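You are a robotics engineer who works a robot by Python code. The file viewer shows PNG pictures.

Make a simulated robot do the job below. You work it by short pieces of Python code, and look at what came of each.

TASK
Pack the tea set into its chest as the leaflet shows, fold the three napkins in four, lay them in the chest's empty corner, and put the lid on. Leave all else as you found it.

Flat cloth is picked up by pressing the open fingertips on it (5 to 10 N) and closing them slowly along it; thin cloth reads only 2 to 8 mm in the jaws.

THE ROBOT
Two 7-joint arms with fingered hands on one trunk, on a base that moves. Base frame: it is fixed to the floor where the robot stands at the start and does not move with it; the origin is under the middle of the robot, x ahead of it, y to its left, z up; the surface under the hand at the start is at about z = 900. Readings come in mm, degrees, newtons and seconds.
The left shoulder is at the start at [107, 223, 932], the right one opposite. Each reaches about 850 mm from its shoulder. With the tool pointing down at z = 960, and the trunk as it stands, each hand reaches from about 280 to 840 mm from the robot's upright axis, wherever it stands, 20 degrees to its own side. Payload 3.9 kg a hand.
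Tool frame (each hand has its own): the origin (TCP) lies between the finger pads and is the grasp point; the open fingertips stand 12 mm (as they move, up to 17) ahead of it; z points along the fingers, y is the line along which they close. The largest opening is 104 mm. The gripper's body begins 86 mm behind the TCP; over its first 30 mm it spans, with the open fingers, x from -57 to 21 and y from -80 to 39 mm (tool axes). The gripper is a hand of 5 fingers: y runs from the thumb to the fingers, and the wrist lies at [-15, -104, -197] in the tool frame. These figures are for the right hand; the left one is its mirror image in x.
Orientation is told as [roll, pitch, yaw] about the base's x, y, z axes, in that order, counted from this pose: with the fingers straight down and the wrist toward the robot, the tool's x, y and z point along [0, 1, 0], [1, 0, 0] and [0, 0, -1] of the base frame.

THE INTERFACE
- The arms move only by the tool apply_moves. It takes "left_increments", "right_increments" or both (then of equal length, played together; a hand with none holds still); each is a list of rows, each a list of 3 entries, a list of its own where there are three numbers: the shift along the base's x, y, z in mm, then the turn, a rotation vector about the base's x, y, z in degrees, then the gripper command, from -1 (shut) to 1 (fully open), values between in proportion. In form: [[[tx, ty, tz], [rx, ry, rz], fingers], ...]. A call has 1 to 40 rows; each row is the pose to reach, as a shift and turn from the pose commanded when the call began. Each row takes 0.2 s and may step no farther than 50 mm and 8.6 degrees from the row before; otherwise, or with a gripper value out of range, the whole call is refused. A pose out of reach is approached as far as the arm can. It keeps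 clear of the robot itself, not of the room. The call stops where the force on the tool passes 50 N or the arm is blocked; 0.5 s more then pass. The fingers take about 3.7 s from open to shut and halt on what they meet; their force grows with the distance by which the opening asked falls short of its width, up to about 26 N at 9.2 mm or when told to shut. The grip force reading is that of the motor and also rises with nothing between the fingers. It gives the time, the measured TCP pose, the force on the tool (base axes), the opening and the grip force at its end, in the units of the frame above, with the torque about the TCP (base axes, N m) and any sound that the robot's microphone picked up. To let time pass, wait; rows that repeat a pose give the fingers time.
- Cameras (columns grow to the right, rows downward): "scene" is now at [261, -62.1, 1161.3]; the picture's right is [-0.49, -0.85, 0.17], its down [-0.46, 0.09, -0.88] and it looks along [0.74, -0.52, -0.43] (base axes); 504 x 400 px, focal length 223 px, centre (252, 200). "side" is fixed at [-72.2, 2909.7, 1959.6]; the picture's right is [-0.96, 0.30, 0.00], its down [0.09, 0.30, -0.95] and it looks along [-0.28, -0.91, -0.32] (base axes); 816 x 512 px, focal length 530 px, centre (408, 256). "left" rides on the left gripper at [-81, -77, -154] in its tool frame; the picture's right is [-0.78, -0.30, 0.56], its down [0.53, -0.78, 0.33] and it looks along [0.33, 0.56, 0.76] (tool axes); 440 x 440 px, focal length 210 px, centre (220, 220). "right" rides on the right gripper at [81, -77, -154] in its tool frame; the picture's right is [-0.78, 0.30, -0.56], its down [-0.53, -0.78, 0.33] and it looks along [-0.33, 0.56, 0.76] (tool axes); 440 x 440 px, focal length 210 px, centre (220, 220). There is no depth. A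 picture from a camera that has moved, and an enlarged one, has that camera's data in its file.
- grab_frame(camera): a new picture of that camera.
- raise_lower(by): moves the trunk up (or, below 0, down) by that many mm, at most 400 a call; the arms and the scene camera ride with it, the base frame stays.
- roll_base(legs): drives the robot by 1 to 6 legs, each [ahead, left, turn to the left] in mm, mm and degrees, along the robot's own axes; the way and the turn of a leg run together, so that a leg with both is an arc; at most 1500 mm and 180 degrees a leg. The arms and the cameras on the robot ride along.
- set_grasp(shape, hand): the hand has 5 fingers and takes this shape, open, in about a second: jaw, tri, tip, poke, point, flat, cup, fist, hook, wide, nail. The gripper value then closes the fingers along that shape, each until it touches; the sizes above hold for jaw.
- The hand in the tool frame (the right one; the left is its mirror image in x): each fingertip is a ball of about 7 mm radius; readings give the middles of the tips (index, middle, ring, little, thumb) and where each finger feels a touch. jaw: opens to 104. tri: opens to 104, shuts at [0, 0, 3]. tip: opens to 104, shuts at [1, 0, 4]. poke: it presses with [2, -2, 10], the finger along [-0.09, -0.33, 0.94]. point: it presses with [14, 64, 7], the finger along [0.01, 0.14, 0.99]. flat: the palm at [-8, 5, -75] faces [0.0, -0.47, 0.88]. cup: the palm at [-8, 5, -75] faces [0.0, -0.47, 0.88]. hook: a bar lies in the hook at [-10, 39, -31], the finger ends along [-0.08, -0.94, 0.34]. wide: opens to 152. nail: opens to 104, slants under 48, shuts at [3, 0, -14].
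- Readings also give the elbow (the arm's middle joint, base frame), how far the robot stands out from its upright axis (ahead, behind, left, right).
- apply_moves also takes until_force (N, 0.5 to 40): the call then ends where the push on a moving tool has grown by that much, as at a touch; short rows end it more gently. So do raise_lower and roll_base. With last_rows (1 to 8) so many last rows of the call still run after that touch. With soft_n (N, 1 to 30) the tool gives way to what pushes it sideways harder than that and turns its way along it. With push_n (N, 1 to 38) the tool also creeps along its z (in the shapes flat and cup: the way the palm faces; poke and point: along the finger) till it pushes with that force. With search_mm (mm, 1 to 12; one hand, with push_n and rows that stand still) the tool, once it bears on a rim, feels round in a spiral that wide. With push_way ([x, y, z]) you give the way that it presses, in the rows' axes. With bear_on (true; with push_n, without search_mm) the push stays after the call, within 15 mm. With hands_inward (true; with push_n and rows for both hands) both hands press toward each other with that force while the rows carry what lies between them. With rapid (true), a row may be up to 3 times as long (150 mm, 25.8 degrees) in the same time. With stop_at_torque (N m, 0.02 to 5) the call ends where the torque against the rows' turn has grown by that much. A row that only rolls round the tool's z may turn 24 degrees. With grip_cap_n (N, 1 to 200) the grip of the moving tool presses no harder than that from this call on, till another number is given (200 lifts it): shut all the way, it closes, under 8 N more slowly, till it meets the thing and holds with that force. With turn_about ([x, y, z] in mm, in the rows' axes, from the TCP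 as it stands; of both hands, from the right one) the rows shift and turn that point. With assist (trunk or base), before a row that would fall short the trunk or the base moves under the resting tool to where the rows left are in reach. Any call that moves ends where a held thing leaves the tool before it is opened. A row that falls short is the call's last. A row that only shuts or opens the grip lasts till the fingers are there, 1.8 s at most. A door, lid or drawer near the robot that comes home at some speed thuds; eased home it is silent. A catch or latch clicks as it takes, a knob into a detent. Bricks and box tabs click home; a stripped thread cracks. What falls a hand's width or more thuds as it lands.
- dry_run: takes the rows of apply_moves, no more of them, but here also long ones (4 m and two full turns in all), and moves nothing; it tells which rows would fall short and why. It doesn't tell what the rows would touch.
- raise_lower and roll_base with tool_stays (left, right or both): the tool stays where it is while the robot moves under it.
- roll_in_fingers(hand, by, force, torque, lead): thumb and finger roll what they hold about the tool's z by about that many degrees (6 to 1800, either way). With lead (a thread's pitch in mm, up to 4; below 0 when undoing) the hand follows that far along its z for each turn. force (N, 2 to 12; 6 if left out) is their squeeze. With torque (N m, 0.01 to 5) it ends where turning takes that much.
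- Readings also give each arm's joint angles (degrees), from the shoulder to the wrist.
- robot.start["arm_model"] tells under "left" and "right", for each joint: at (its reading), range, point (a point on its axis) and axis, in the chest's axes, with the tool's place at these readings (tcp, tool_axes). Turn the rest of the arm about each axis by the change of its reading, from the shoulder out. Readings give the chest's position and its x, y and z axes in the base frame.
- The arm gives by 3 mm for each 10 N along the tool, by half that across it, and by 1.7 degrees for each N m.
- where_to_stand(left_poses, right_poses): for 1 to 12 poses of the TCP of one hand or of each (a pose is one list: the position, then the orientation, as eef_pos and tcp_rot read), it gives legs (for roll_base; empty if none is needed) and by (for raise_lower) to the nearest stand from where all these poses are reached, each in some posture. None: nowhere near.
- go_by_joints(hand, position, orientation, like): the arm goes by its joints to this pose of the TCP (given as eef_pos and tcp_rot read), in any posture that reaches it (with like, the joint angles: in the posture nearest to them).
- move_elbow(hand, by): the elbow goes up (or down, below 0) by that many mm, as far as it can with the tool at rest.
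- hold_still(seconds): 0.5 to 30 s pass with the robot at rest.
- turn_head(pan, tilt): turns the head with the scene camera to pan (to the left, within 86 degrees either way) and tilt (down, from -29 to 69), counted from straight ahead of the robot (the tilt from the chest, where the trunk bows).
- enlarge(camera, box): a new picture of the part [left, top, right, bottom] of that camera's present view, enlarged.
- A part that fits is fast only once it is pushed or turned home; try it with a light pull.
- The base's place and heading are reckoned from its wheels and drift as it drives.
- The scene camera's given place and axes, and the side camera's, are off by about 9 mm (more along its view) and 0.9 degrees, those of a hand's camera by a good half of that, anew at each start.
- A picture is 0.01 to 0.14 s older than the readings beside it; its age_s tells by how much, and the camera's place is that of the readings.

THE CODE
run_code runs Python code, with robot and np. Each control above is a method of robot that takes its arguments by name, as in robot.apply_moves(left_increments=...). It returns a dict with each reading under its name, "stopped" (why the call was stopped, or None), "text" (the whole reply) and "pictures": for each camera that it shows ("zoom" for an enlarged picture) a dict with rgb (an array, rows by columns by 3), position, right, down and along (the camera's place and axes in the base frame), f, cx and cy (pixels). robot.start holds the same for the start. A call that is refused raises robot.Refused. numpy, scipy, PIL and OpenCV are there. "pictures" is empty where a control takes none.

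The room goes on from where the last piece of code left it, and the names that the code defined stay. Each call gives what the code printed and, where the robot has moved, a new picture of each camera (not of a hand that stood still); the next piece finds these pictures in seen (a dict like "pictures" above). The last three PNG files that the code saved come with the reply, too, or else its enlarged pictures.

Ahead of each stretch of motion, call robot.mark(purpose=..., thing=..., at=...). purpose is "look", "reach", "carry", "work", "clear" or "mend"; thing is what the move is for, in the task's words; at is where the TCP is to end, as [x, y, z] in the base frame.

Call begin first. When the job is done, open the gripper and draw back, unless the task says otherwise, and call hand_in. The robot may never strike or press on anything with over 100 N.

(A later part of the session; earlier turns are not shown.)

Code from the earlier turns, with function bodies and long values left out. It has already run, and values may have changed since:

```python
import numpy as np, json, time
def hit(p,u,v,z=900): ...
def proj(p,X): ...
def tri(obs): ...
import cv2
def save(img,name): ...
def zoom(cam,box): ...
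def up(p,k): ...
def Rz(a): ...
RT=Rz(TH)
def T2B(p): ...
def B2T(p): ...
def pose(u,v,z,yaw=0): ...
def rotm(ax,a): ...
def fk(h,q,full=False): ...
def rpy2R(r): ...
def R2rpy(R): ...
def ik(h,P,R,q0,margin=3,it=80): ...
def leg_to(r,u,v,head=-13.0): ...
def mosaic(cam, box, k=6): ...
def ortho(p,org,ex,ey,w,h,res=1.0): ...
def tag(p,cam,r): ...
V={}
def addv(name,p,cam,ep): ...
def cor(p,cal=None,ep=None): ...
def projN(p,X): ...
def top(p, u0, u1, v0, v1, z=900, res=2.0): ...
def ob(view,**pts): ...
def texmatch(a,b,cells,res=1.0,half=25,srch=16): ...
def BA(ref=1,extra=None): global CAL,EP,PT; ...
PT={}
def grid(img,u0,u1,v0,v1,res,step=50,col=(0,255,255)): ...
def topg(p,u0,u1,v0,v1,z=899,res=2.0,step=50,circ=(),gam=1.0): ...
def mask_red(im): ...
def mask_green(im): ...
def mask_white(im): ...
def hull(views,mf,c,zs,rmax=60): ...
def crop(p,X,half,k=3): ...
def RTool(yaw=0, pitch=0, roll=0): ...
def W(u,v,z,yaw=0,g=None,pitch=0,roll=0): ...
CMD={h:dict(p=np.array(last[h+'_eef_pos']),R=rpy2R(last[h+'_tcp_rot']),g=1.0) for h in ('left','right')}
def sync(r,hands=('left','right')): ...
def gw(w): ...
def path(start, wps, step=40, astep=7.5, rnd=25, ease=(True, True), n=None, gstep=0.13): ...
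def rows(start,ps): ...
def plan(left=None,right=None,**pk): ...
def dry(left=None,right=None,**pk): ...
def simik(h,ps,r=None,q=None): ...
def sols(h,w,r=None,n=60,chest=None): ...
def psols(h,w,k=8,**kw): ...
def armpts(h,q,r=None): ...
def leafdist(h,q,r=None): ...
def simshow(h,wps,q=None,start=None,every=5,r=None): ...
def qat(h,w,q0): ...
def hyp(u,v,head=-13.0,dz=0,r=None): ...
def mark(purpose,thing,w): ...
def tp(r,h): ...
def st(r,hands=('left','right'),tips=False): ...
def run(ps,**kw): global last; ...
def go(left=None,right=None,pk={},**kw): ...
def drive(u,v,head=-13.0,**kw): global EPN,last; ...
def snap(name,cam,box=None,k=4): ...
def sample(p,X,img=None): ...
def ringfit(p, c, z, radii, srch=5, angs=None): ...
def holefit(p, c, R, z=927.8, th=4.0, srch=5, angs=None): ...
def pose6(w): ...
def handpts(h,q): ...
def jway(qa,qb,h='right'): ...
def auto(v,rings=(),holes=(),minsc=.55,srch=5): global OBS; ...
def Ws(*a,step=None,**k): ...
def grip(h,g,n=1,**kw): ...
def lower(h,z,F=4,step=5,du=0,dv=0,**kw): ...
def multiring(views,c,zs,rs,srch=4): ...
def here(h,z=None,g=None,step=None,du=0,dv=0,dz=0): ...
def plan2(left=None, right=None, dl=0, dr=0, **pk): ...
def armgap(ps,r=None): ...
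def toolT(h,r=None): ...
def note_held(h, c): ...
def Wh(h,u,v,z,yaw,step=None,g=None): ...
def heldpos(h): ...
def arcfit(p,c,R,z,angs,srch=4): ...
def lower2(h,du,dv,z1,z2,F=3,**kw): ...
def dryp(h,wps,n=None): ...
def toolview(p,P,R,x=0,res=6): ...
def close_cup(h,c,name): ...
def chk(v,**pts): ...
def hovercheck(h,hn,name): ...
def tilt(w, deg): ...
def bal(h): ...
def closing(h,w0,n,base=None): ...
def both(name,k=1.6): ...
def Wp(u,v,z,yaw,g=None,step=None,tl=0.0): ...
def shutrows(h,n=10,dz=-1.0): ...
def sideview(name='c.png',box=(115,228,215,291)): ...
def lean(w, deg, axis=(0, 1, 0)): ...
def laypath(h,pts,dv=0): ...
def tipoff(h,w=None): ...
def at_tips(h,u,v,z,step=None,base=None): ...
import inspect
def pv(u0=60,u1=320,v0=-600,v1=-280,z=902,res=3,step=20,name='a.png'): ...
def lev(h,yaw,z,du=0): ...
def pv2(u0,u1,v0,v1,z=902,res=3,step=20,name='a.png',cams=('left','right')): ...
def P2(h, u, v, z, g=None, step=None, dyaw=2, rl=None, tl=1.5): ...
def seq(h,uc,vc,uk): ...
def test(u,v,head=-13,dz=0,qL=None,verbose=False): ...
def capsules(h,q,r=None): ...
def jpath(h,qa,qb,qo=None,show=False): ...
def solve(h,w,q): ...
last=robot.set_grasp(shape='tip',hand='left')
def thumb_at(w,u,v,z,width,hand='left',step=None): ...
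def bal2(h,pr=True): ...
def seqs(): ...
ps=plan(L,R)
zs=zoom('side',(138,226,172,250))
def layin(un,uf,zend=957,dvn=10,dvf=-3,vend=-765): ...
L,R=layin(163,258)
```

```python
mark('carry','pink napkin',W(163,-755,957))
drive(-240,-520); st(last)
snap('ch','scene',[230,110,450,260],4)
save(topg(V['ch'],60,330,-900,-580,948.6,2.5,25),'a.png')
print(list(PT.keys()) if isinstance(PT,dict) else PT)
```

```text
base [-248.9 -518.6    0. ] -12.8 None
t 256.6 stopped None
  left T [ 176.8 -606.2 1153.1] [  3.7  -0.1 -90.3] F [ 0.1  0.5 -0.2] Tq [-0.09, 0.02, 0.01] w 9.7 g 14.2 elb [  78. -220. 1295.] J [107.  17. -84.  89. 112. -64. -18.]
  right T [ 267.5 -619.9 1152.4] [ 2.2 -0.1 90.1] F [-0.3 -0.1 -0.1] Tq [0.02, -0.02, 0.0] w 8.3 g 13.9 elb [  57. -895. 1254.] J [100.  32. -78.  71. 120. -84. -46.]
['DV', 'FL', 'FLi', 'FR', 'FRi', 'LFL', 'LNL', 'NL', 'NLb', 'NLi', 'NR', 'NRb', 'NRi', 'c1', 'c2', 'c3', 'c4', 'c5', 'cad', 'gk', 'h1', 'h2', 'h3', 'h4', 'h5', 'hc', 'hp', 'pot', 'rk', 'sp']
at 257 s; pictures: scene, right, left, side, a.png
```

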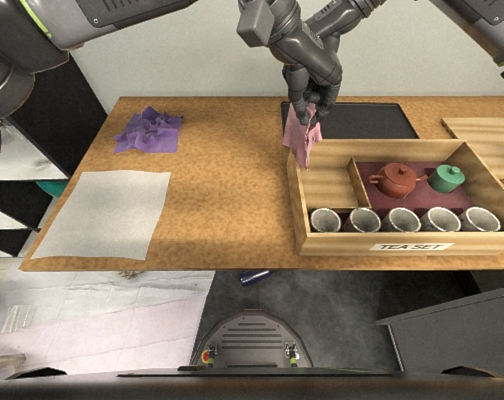

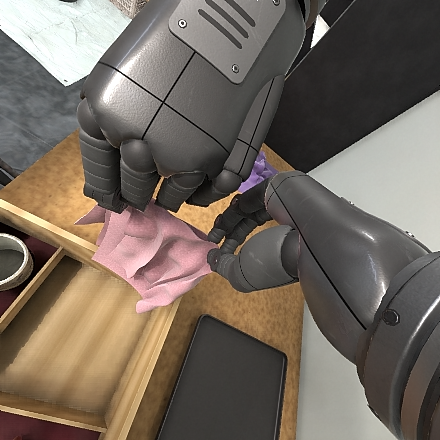

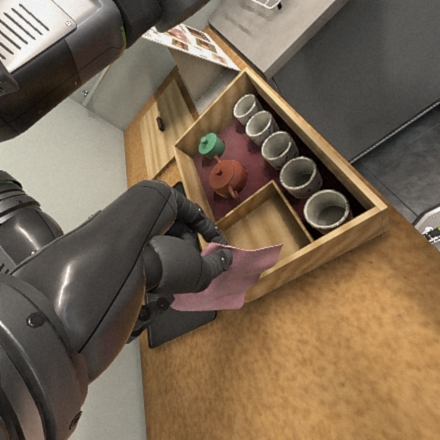

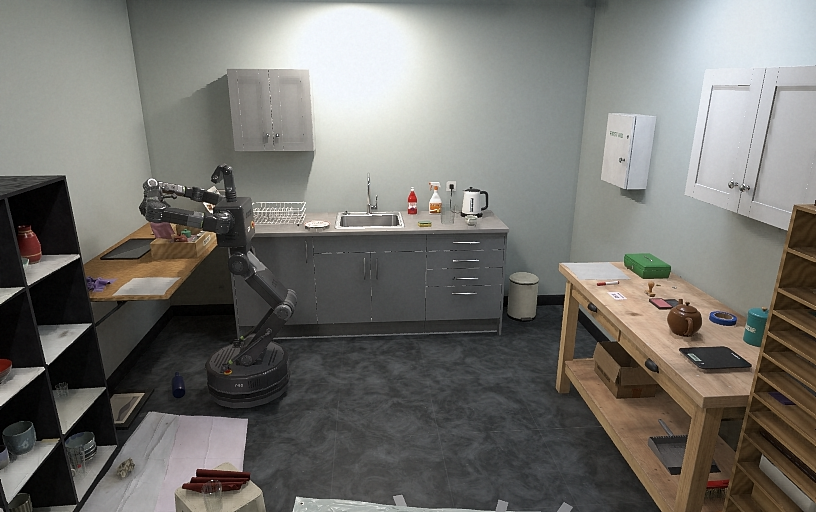

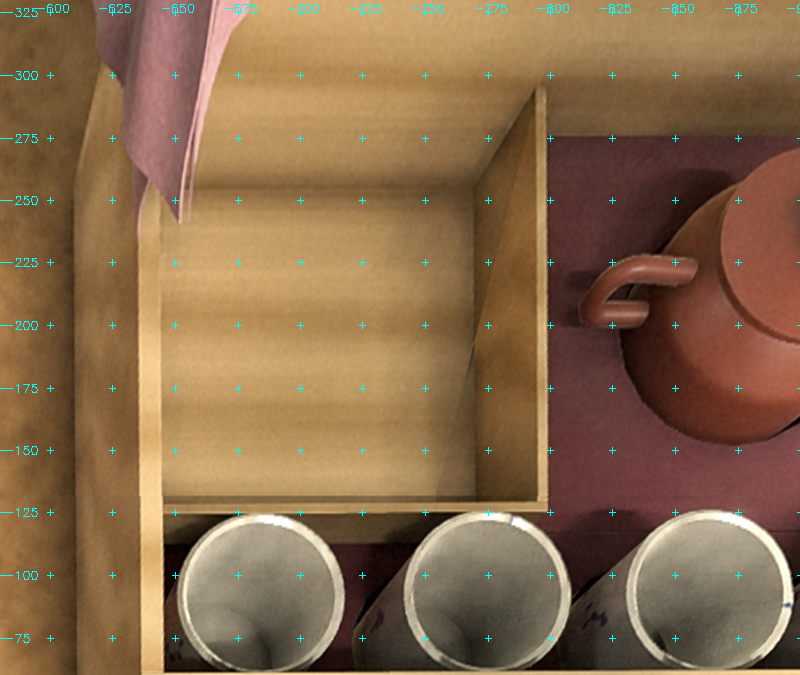

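```python
last=robot.hold_still(seconds=0.5); sync(last); st(last); print(B2T(list(last['robot x, y, heading'][:2])+[0]))
def layin(un,uf,zend=957,dvn=10,dvf=-3,vend=-765,v0=-580):
    pts=[(v0,1088,0,0,30),(-655,1048,-4,4,22),(-705,1004,-10,8,16),(vend+25,zend+14,-14,10,12),(vend,zend,-14,10,8)]
    L=[lean(P2('left',un,v+dvn,z,dyaw=0,rl=-4+rl,tl=0,step=s),a,axis=(1,0,0)) for v,z,rl,a,s in pts]
    R=[lean(P2('right',uf,v+dvf,z,dyaw=0,rl=1+rl,tl=0,step=s),a,axis=(1,0,0)) for v,z,rl,a,s in pts]
    return L,R
L,R=layin(166,261)
ps=plan(L[:4],R[:4]); print(len(ps['left'])); g_=armgap(ps)
r=robot.dry_run(**{h+'_increments':rows(CMD[h],ps[h]) for h in ps}); print(r['text'][:300])
if g_>10 and 'short' not in r['text']:
    run(ps); st(last)
    save(cv2.resize(zoom('scene',[270,120,400,235])['rgb'],None,fx=2,fy=2),'b.png')
    save(zoom('side',(125,215,205,265))['rgb'],'c.png')
```

```text
t 258.0 stopped None
  left T [ 176.6 -606.3 1153.3] [  3.7  -0.1 -90.3] F [0.  0.3 0. ] Tq [-0.05, 0.01, 0.0] w 9.7 g 14.1 elb [  78. -220. 1295.] J [107.  17. -84.  89. 112. -64. -18.]
  right T [ 267.2 -620.1 1152.7] [ 2.2 -0.1 90.1] F [-0.2  0.1 -0.1] Tq [0.0, -0.02, 0.0] w 8.3 g 13.8 elb [  57. -895. 1254.] J [100.  32. -78.  71. 120. -84. -46.]
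   left_mean force : [0.09, 0.36, -0.03]
   right_mean force : [-0.25, 0.14, -0.16]
[-248.8 -518.5    0. ]
16
arm gap 44 {'left': 'err 0.4 leaf 535', 'right': 'err 0.5 leaf 313'}
every row is in reach
left fingertips at the last pose, as now bent (base frame): [[373.0, -663.0, 967.0], [364.0, -654.0, 1031.0], [378.0, -657.0, 1043.0], [387.0, -660.0, 1052.0], [376.0, -650.0, 971.0]]
right fingertips at the last pose, as now bent (base frame): [[461.0, -666.0, 971.0], [476.0, 
!! ended off the aim None {'left': array([-2.4, -0.3,  2.4]), 'right': array([-3.9, -0. ,  1.7])}
t 262.6 stopped None
  left T [ 163.6 -730.3  973.4] [ 17.8  10.  -90.3] F [ 0.4  0.5 -0.2] Tq [-0.07, 0.03, -0.02] w 9.6 g 14.0 elb [  92. -358. 1215.] J [ 93.  -8. -96.  82.  76. -56.  -3.]
  right T [ 257.1 -743.   972.7] [-13.2 -10.1  89.8] F [-0.1  0.3 -0.3] Tq [-0.02, 0.01, 0.02] w 8.3 g 14.1 elb [  -48. -1010.  1154.] J [ 73.  58. -74.  89. 120. -58. -75.]
   left joints allow a turn about the tool's z of : [50.0, -90.0]
   right joints allow a turn about the tool's z of : [40.0, -130.0]
at 263 s; pictures: scene, right, left, side, b.png, c.png
```

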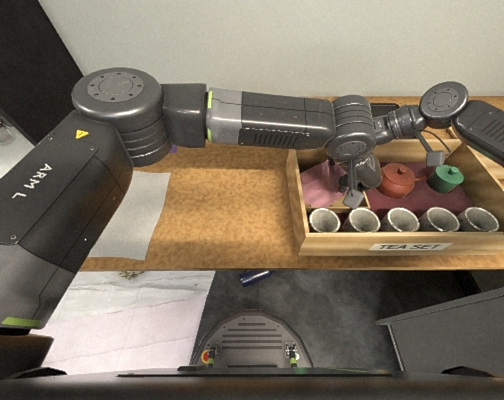

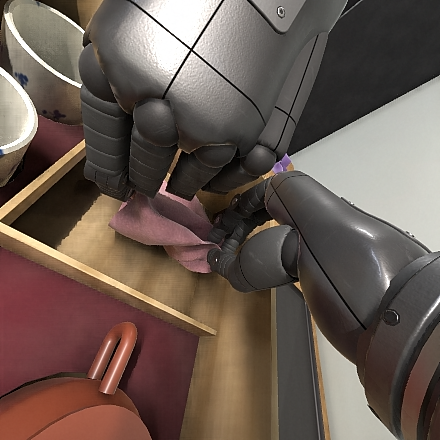

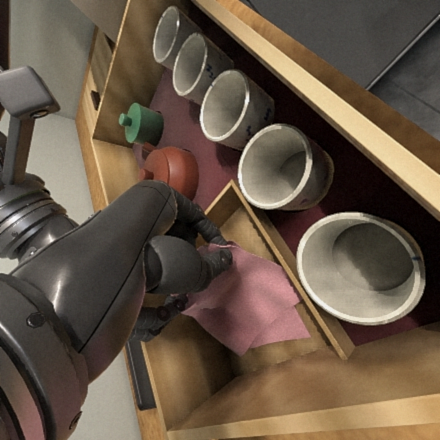

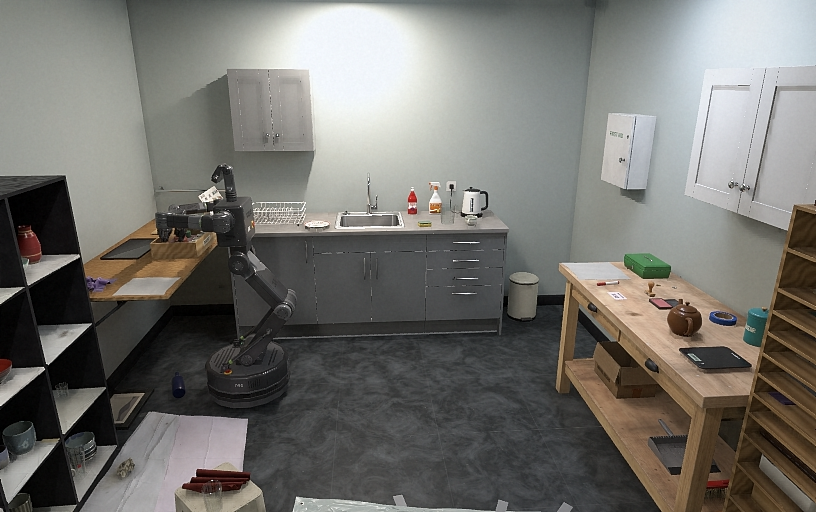

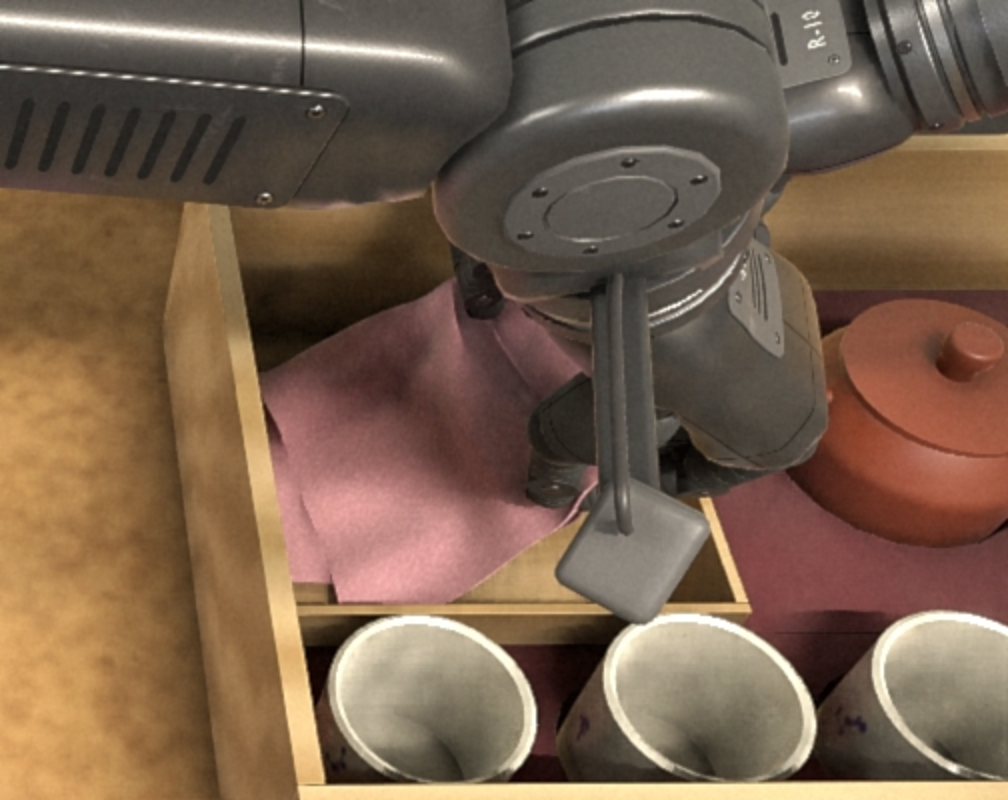

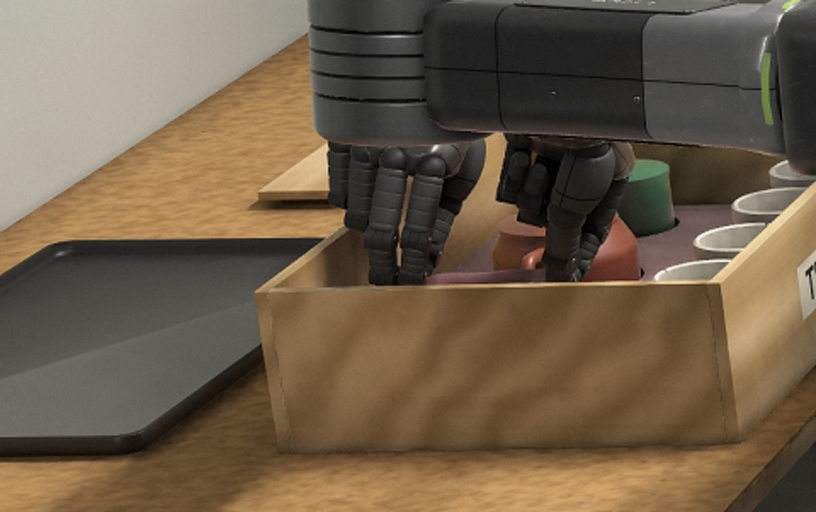

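```python
L,R=layin(167,262,zend=955,vend=-767)
ps=plan([L[-1]],[R[-1]]); armgap(ps)
run(ps,until_force=4); st(last,tips=True)
snap('cl','left',[140,150,380,420],4)
save(topg(V['cl'],100,320,-830,-600,910,3.5,20),'a.png')
save(cv2.resize(zoom('right',[60,130,300,340])['rgb'],None,fx=2,fy=2),'b.png')
save(zoom('side',(125,215,205,265))['rgb'],'c.png')
```

```text
arm gap 44 {'left': 'err 0.1 leaf 510', 'right': 'err 0.1 leaf 304'}
t 264.6 stopped None
  left T [ 167.3 -757.   955. ] [ 18.2  10.1 -89.7] F [ 0.5  0.4 -0.2] Tq [-0.07, 0.03, -0.02] w 9.6 g 14.1 elb [  84. -384. 1174.] J [ 85. -12. -91.  75.  69. -60.  -6.]
    tips [[-0.8, 16.3, 2.4], [7.8, -2.5, -59.8], [24.7, -3.2, -66.1], [37.1, -4.9, -71.4], [-1.1, 3.1, 1.1]]
  right T [ 262.  -770.6  955.8] [-13.1 -10.1  90.3] F [-0.2  0.1 -0.1] Tq [0.02, 0.03, 0.02] w 8.3 g 14.4 elb [  -53. -1011.  1148.] J [ 71.  59. -74.  84. 122. -61. -82.]
    tips [[8.2, 14.0, 2.6], [-8.5, 7.9, 3.0], [-25.5, -3.4, -65.3], [-37.0, -5.7, -70.2], [1.5, -2.6, 1.4]]
   left joints allow a turn about the tool's z of : [40.0, -70.0]
   right joints allow a turn about the tool's z of : [40.0, -120.0]
at 265 s; pictures: scene, right, left, side, a.png, b.png, c.png
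```

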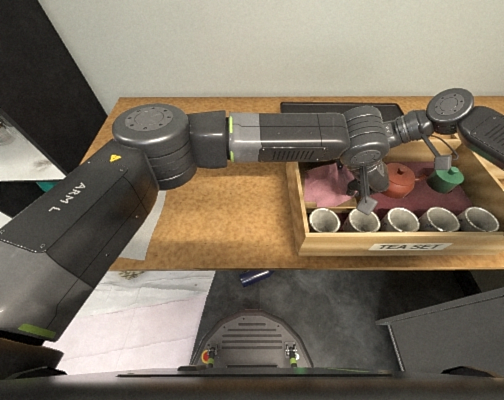

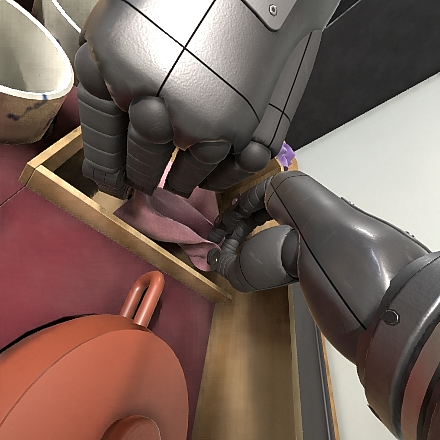

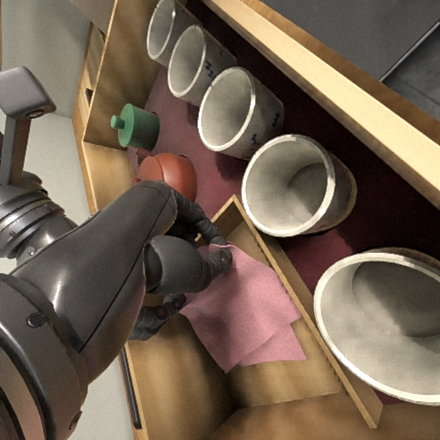

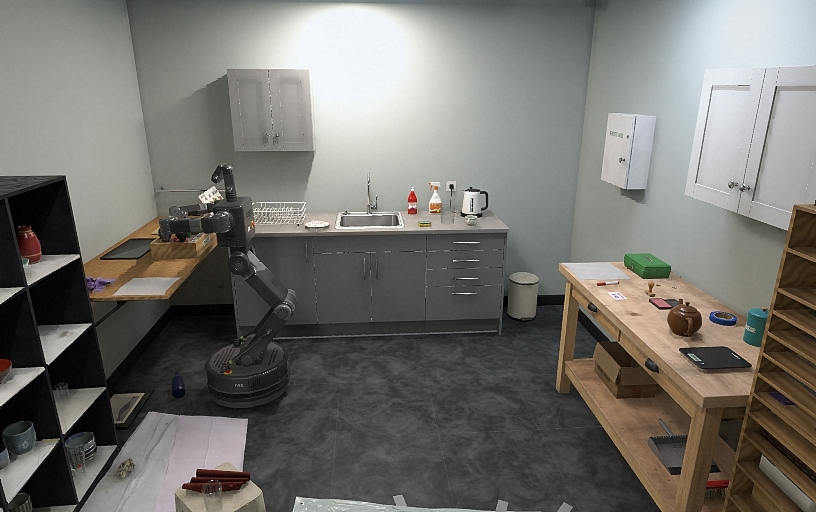

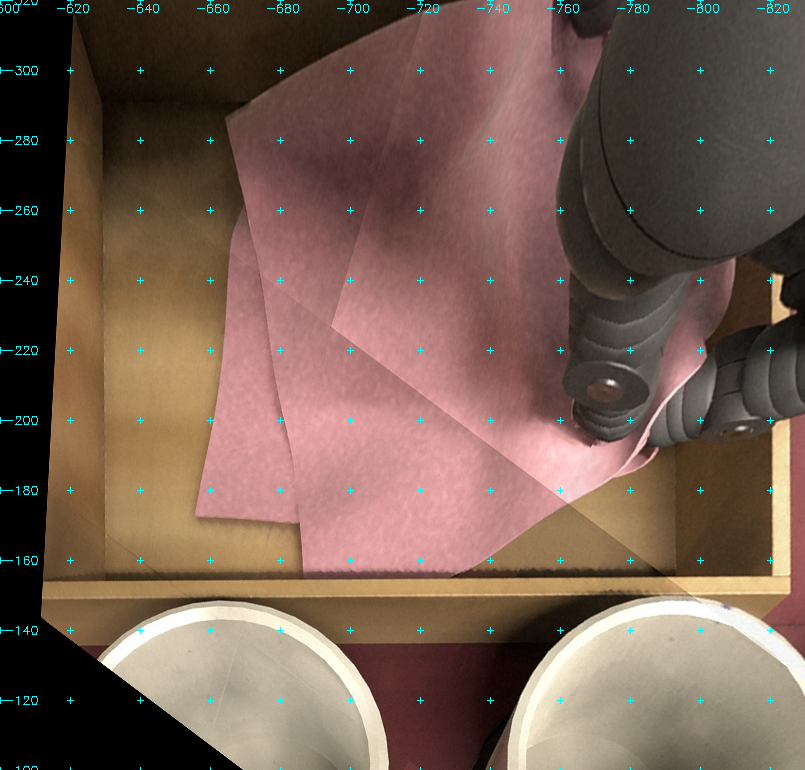

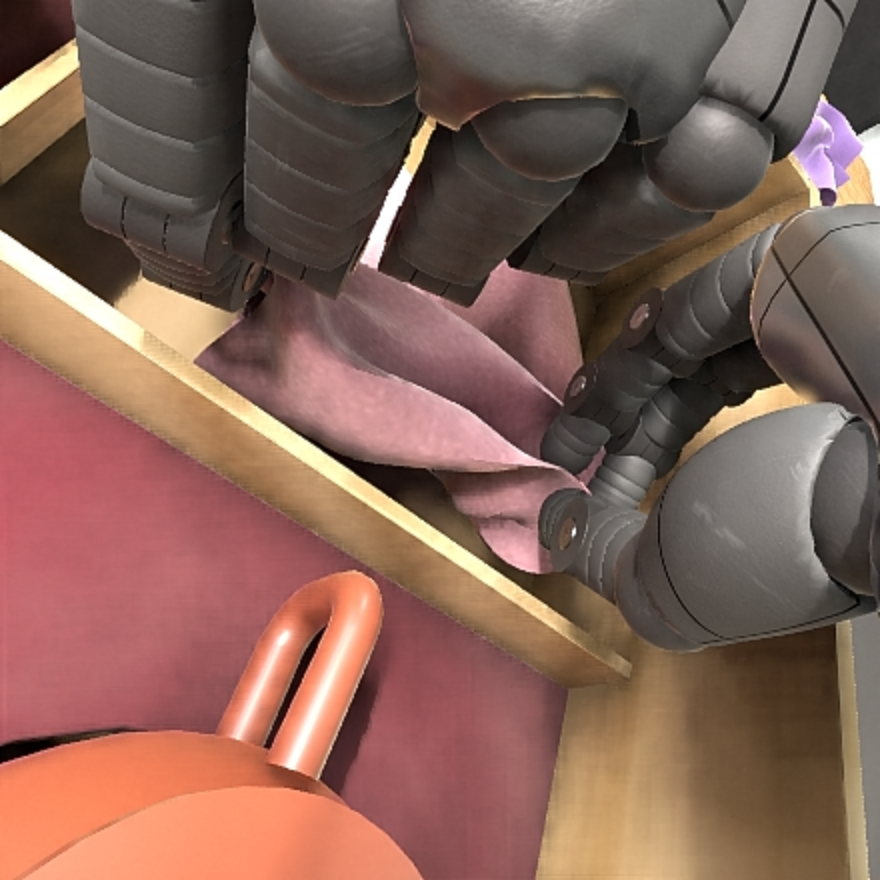

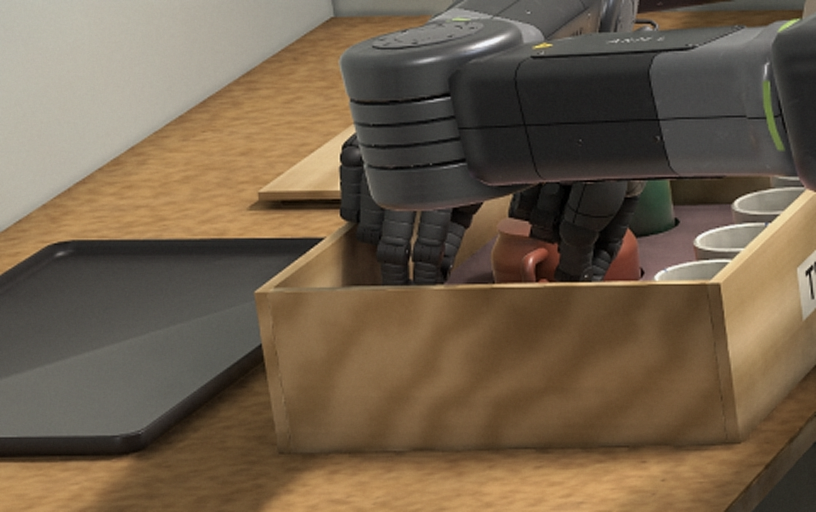

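```python
mark('clear','pink napkin',W(160,-690,1075))
def out_path():
    o={}
    for h,dv,du,z in (('left',70,-5,1075),('right',25,0,1085)):
        t=B2T(CMD[h]['p'])
        o[h]=[here(h,dv=7,dz=-2,g=gw(16),step=2.5),here(h,dv=7,dz=0,g=gw(17),step=1),here(h,t[2]+30,dv=10,step=14),P2(h,t[0]+du,t[1]+dv,z,step=30,dyaw=0,rl=-8 if h=='left' else -2,tl=0)]
    return o
o=out_path(); ps=plan(o['left'],o['right']); print(len(ps['left'])); armgap(ps); run(ps); st(last)
snap('cl','left',None,3); snap('cr','right',None,3)
save(np.hstack([topg(V[k],100,320,-830,-600,915,3.5,20) for k in ('cl','cr')]),'a.png')
save(cv2.resize(zoom('scene',[280,130,400,235])['rgb'],None,fx=2,fy=2),'b.png')
```

```text
12
arm gap 44 {'left': 'err 0.5 leaf 511', 'right': 'err 0.5 leaf 304'}
t 267.8 stopped None
  left T [ 162.1 -686.7 1074.6] [  8.1   0.1 -89.7] F [0.  0.3 0. ] Tq [-0.05, 0.03, -0.01] w 15.6 g 0.2 elb [  98. -286. 1219.] J [ 93.   5. -80.  89.  88. -63.  -7.]
  right T [ 262.6 -745.7 1085.6] [-2.   0.  90.1] F [-0.3  0.1 -0.4] Tq [0.0, -0.06, -0.03] w 14.1 g 0.1 elb [   2. -973. 1213.] J [ 91.  48. -76.  78. 118. -84. -60.]
   left joints allow a turn about the tool's z of : [80.0, -130.0]
   right joints allow a turn about the tool's z of : [240.0, -100.0]
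at 268 s; pictures: scene, right, left, side, a.png, b.png
```

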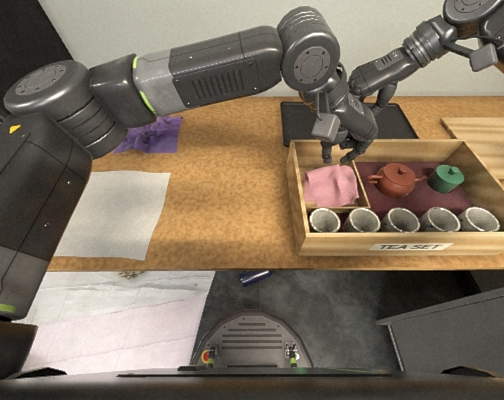

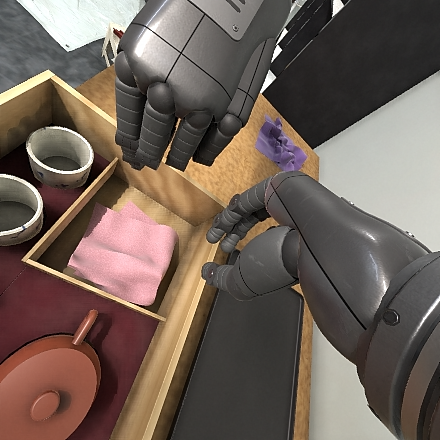

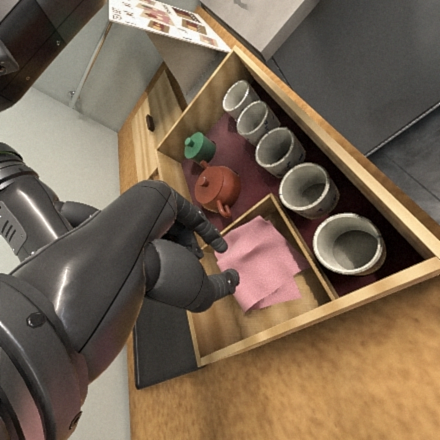

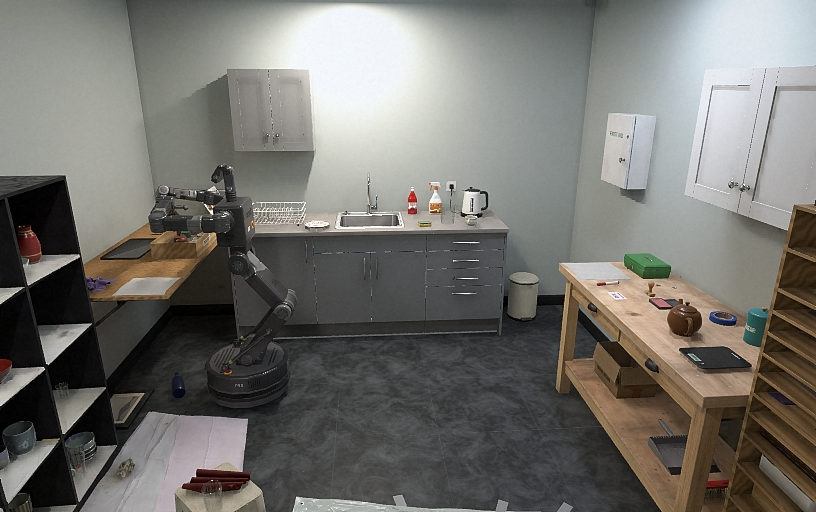

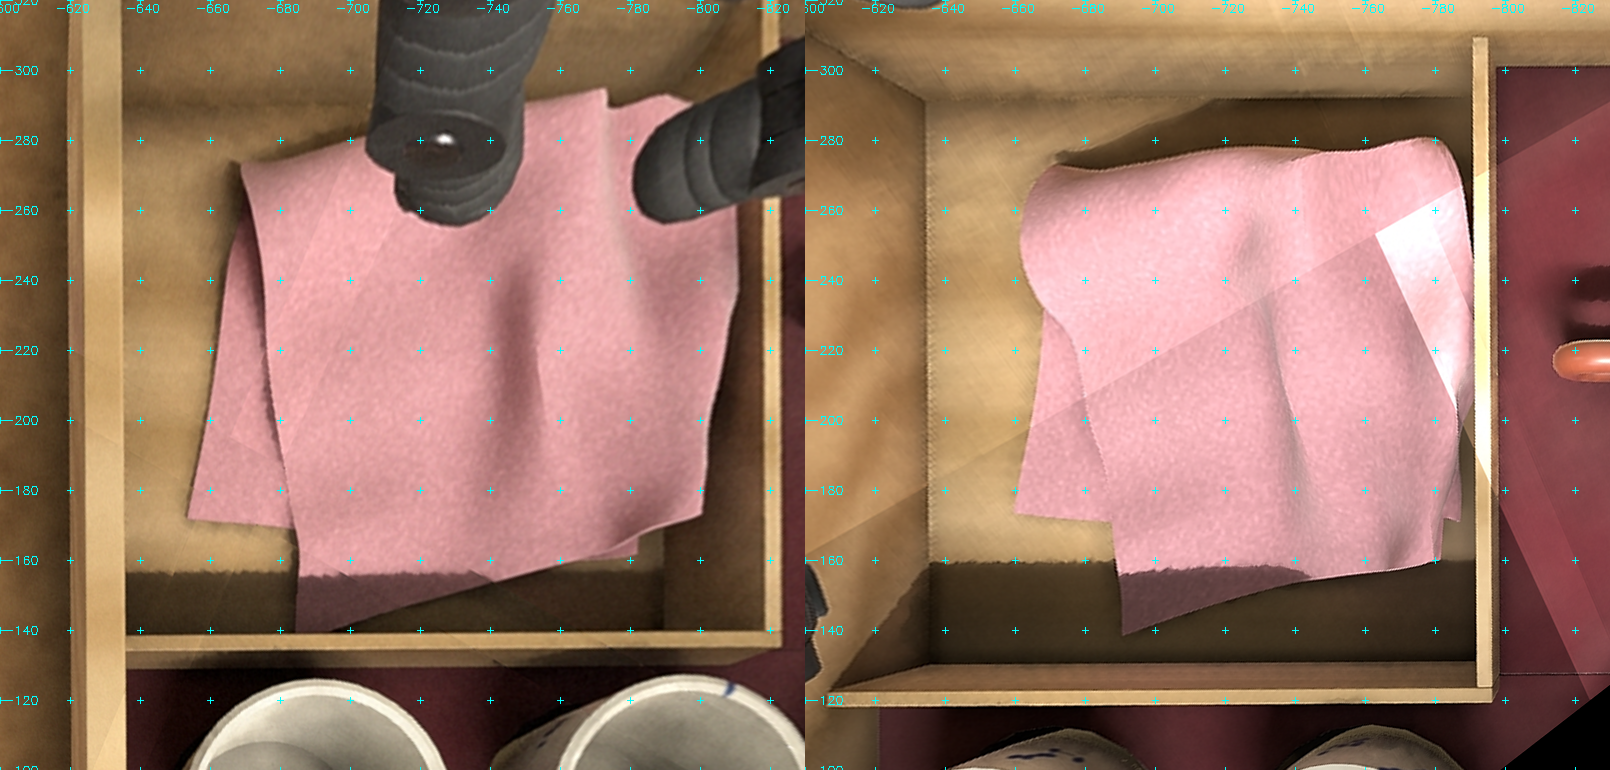

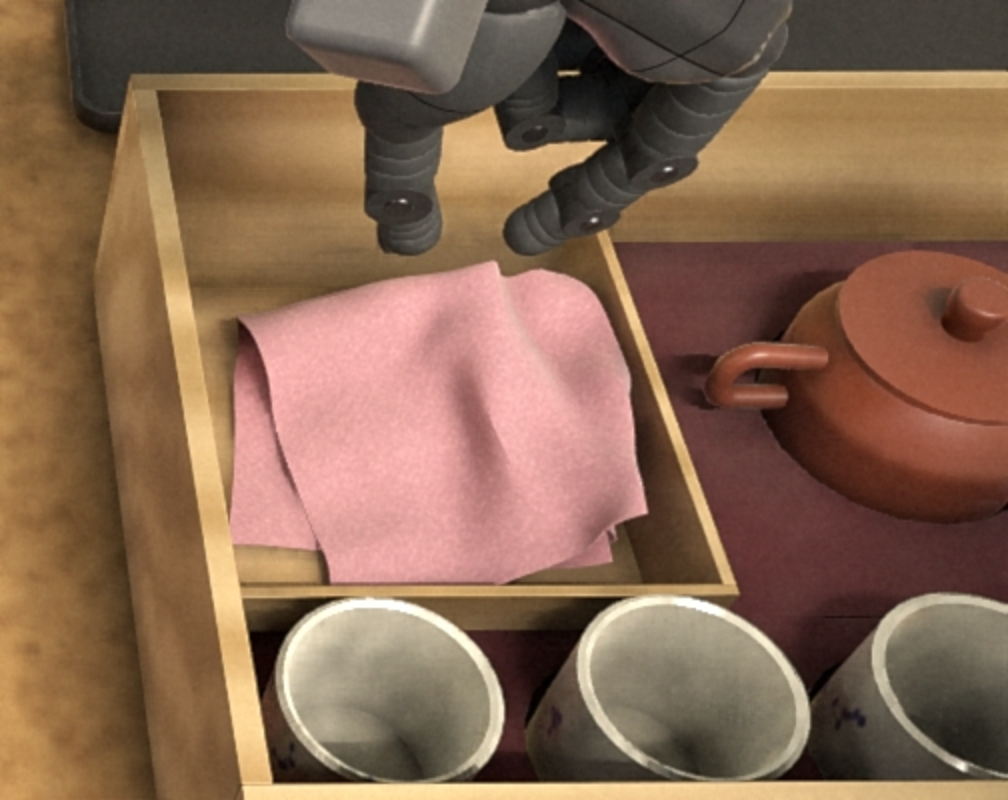

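```python
def index_at(w,u,v,z,width,step=None):
    o=w['R']@np.array([0.0,width/2+7.5,3.8]); return dict(w,p=T2B([u,v,z])-o,g=None,step=step or 20)
b=P2('left',0,0,0,dyaw=0,rl=0,tl=13)
L=[index_at(b,155,-700,1010,16,step=35),index_at(b,153,-703,940,16,step=25),index_at(b,153,-703,918,16,step=9)]
mark('mend','pink napkin',index_at(b,175,-678,915,16))
ps=plan(L); g_=armgap(ps); print(dryp('left',L+[index_at(b,175,-678,915,16)]))
run(ps); st(last,['left'])
snap('cl','left',None,3); snap('cr','right',None,3)
save(np.hstack([topg(V[k],100,320,-830,-600,909,3.5,20) for k in ('cl','cr')]),'a.png')
save(cv2.resize(zoom('scene',[280,130,400,235])['rgb'],None,fx=2,fy=2),'b.png')
```

```text
arm gap 12 {'left': 'err 0.4 leaf 573'}
(9, 'every row is in reach')
t 269.9 stopped None
  left T [ 153.1 -688.7  924.4] [  0.2  13.1 -90. ] F [-0.   0.2  0.1] Tq [-0.04, 0.02, 0.01] w 15.6 g 0.2 elb [  92. -336. 1157.] J [ 82.  -4. -91.  76.  86. -64. -12.]
   left joints allow a turn about the tool's z of : [40.0, -100.0]
at 270 s; pictures: scene, left, side, a.png, b.png
```

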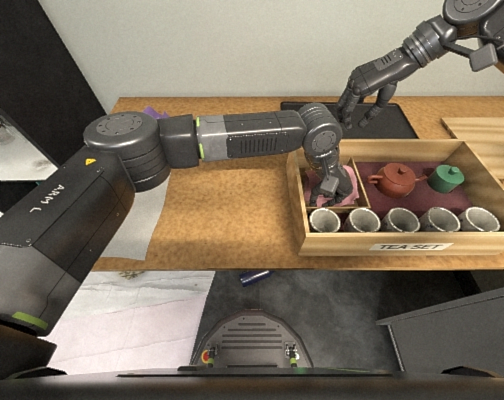

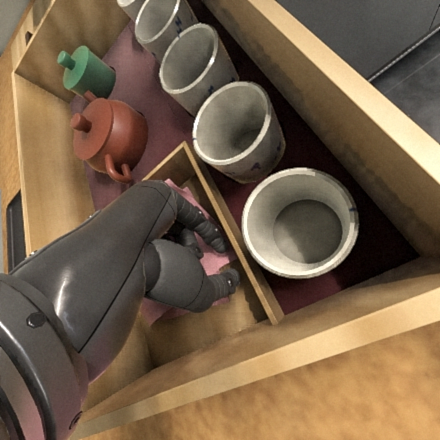

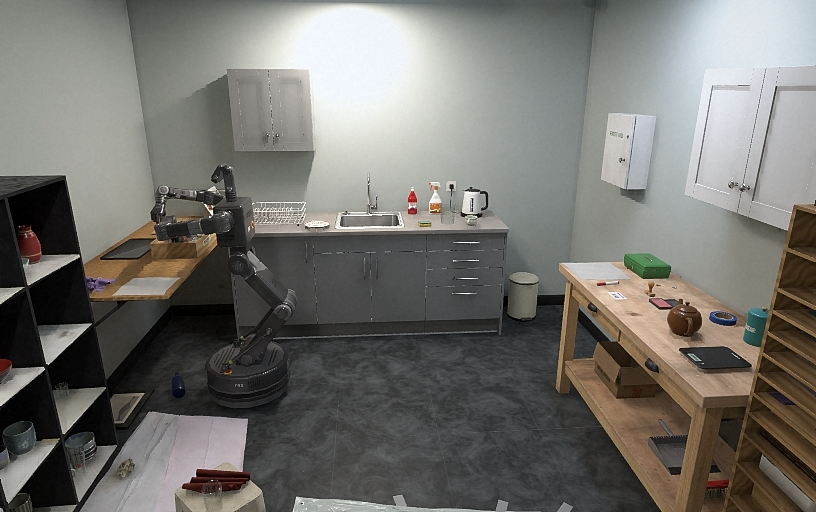

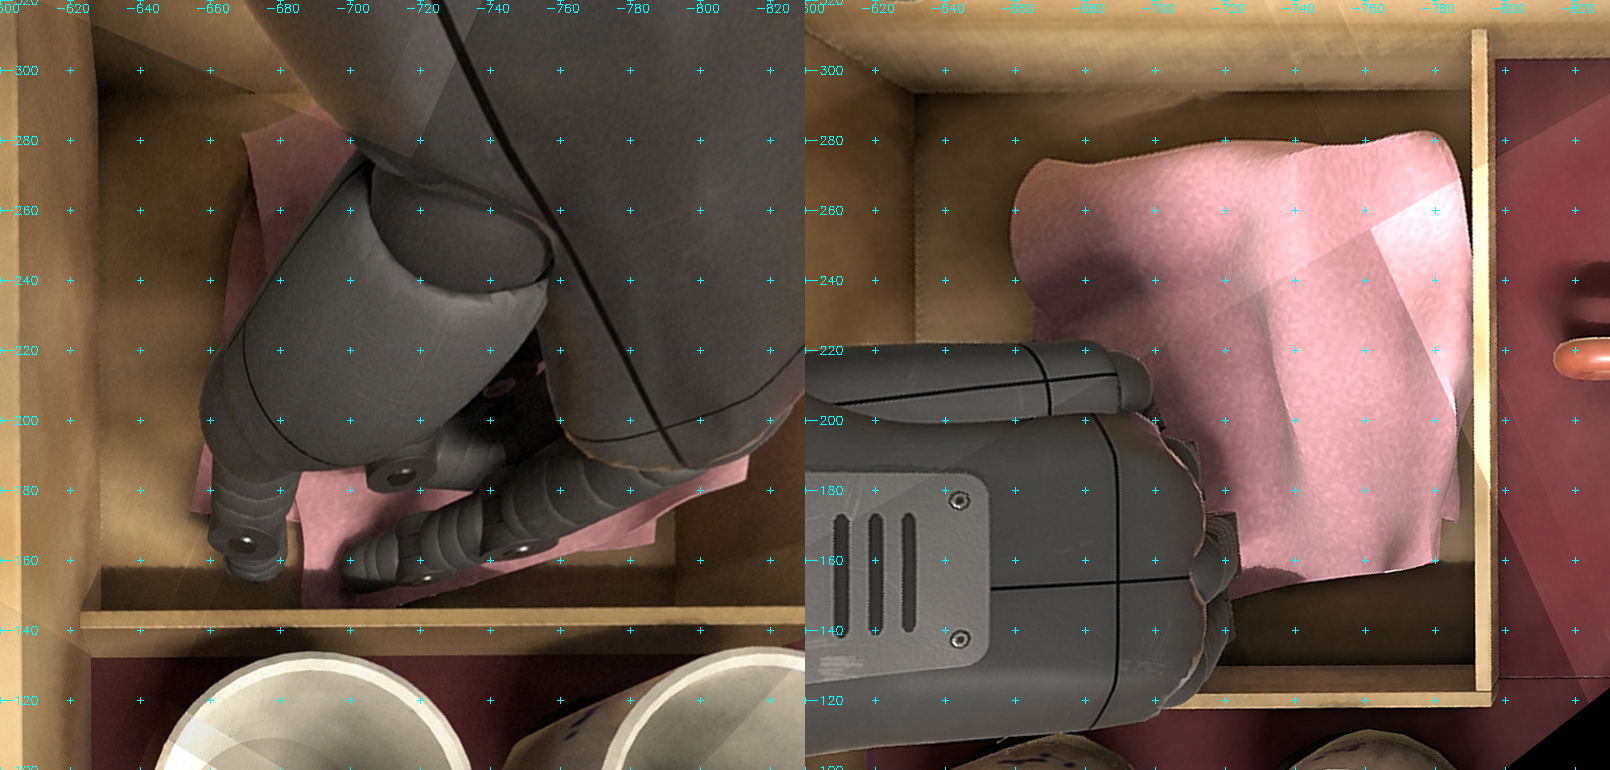

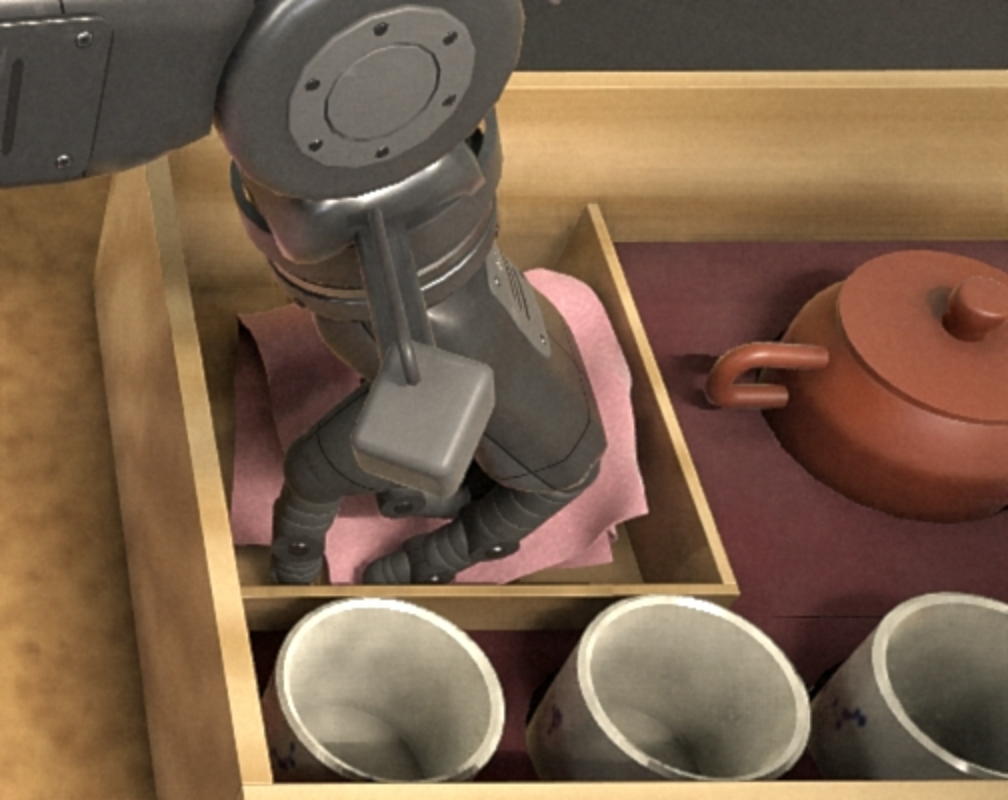

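```python
s=path(CMD['left'],[here('left',du=8,dv=16,step=6),here('left',du=21,dv=25,step=6)])
run({'left':[dict(CMD['left'])]*5+s},push_n=2.5); st(last,['left'])
mark('clear','pink napkin',W(175,-640,1060))
go([here('left',dz=14,step=8),here('left',1010,dv=-5,step=30),P2('left',170,-640,1065,step=35,dyaw=10,rl=0,tl=0)]); st(last,['left'])
snap('cl','left',None,3); snap('cr','right',None,3)
save(np.hstack([topg(V[k],100,320,-830,-600,912,3.5,20) for k in ('cl','cr')]),'a.png')
save(cv2.resize(zoom('scene',[280,130,400,235])['rgb'],None,fx=2,fy=2),'b.png')
```

```text
t 272.8 stopped None
  left T [ 174.6 -662.9  922.1] [  0.3  13.1 -90. ] F [-0.1  0.3  0.1] Tq [-0.04, 0.02, 0.0] w 17.5 g 0.1 elb [  93. -315. 1154.] J [ 82.  -0. -90.  76.  87. -65. -16.]
   left joints allow a turn about the tool's z of : [40.0, -120.0]
t 275.5 stopped None
  left T [ 169.9 -639.  1064.9] [  0.1   0.3 -79.7] F [-0.   0.2  0.1] Tq [-0.02, 0.0, 0.0] w 16.0 g 0.1 elb [  94. -243. 1206.] J [ 90.  12. -79.  93.  89. -64.   1.]
   left joints allow a turn about the tool's z of : [100.0, -150.0]
at 276 s; pictures: scene, left, side, a.png, b.png
```

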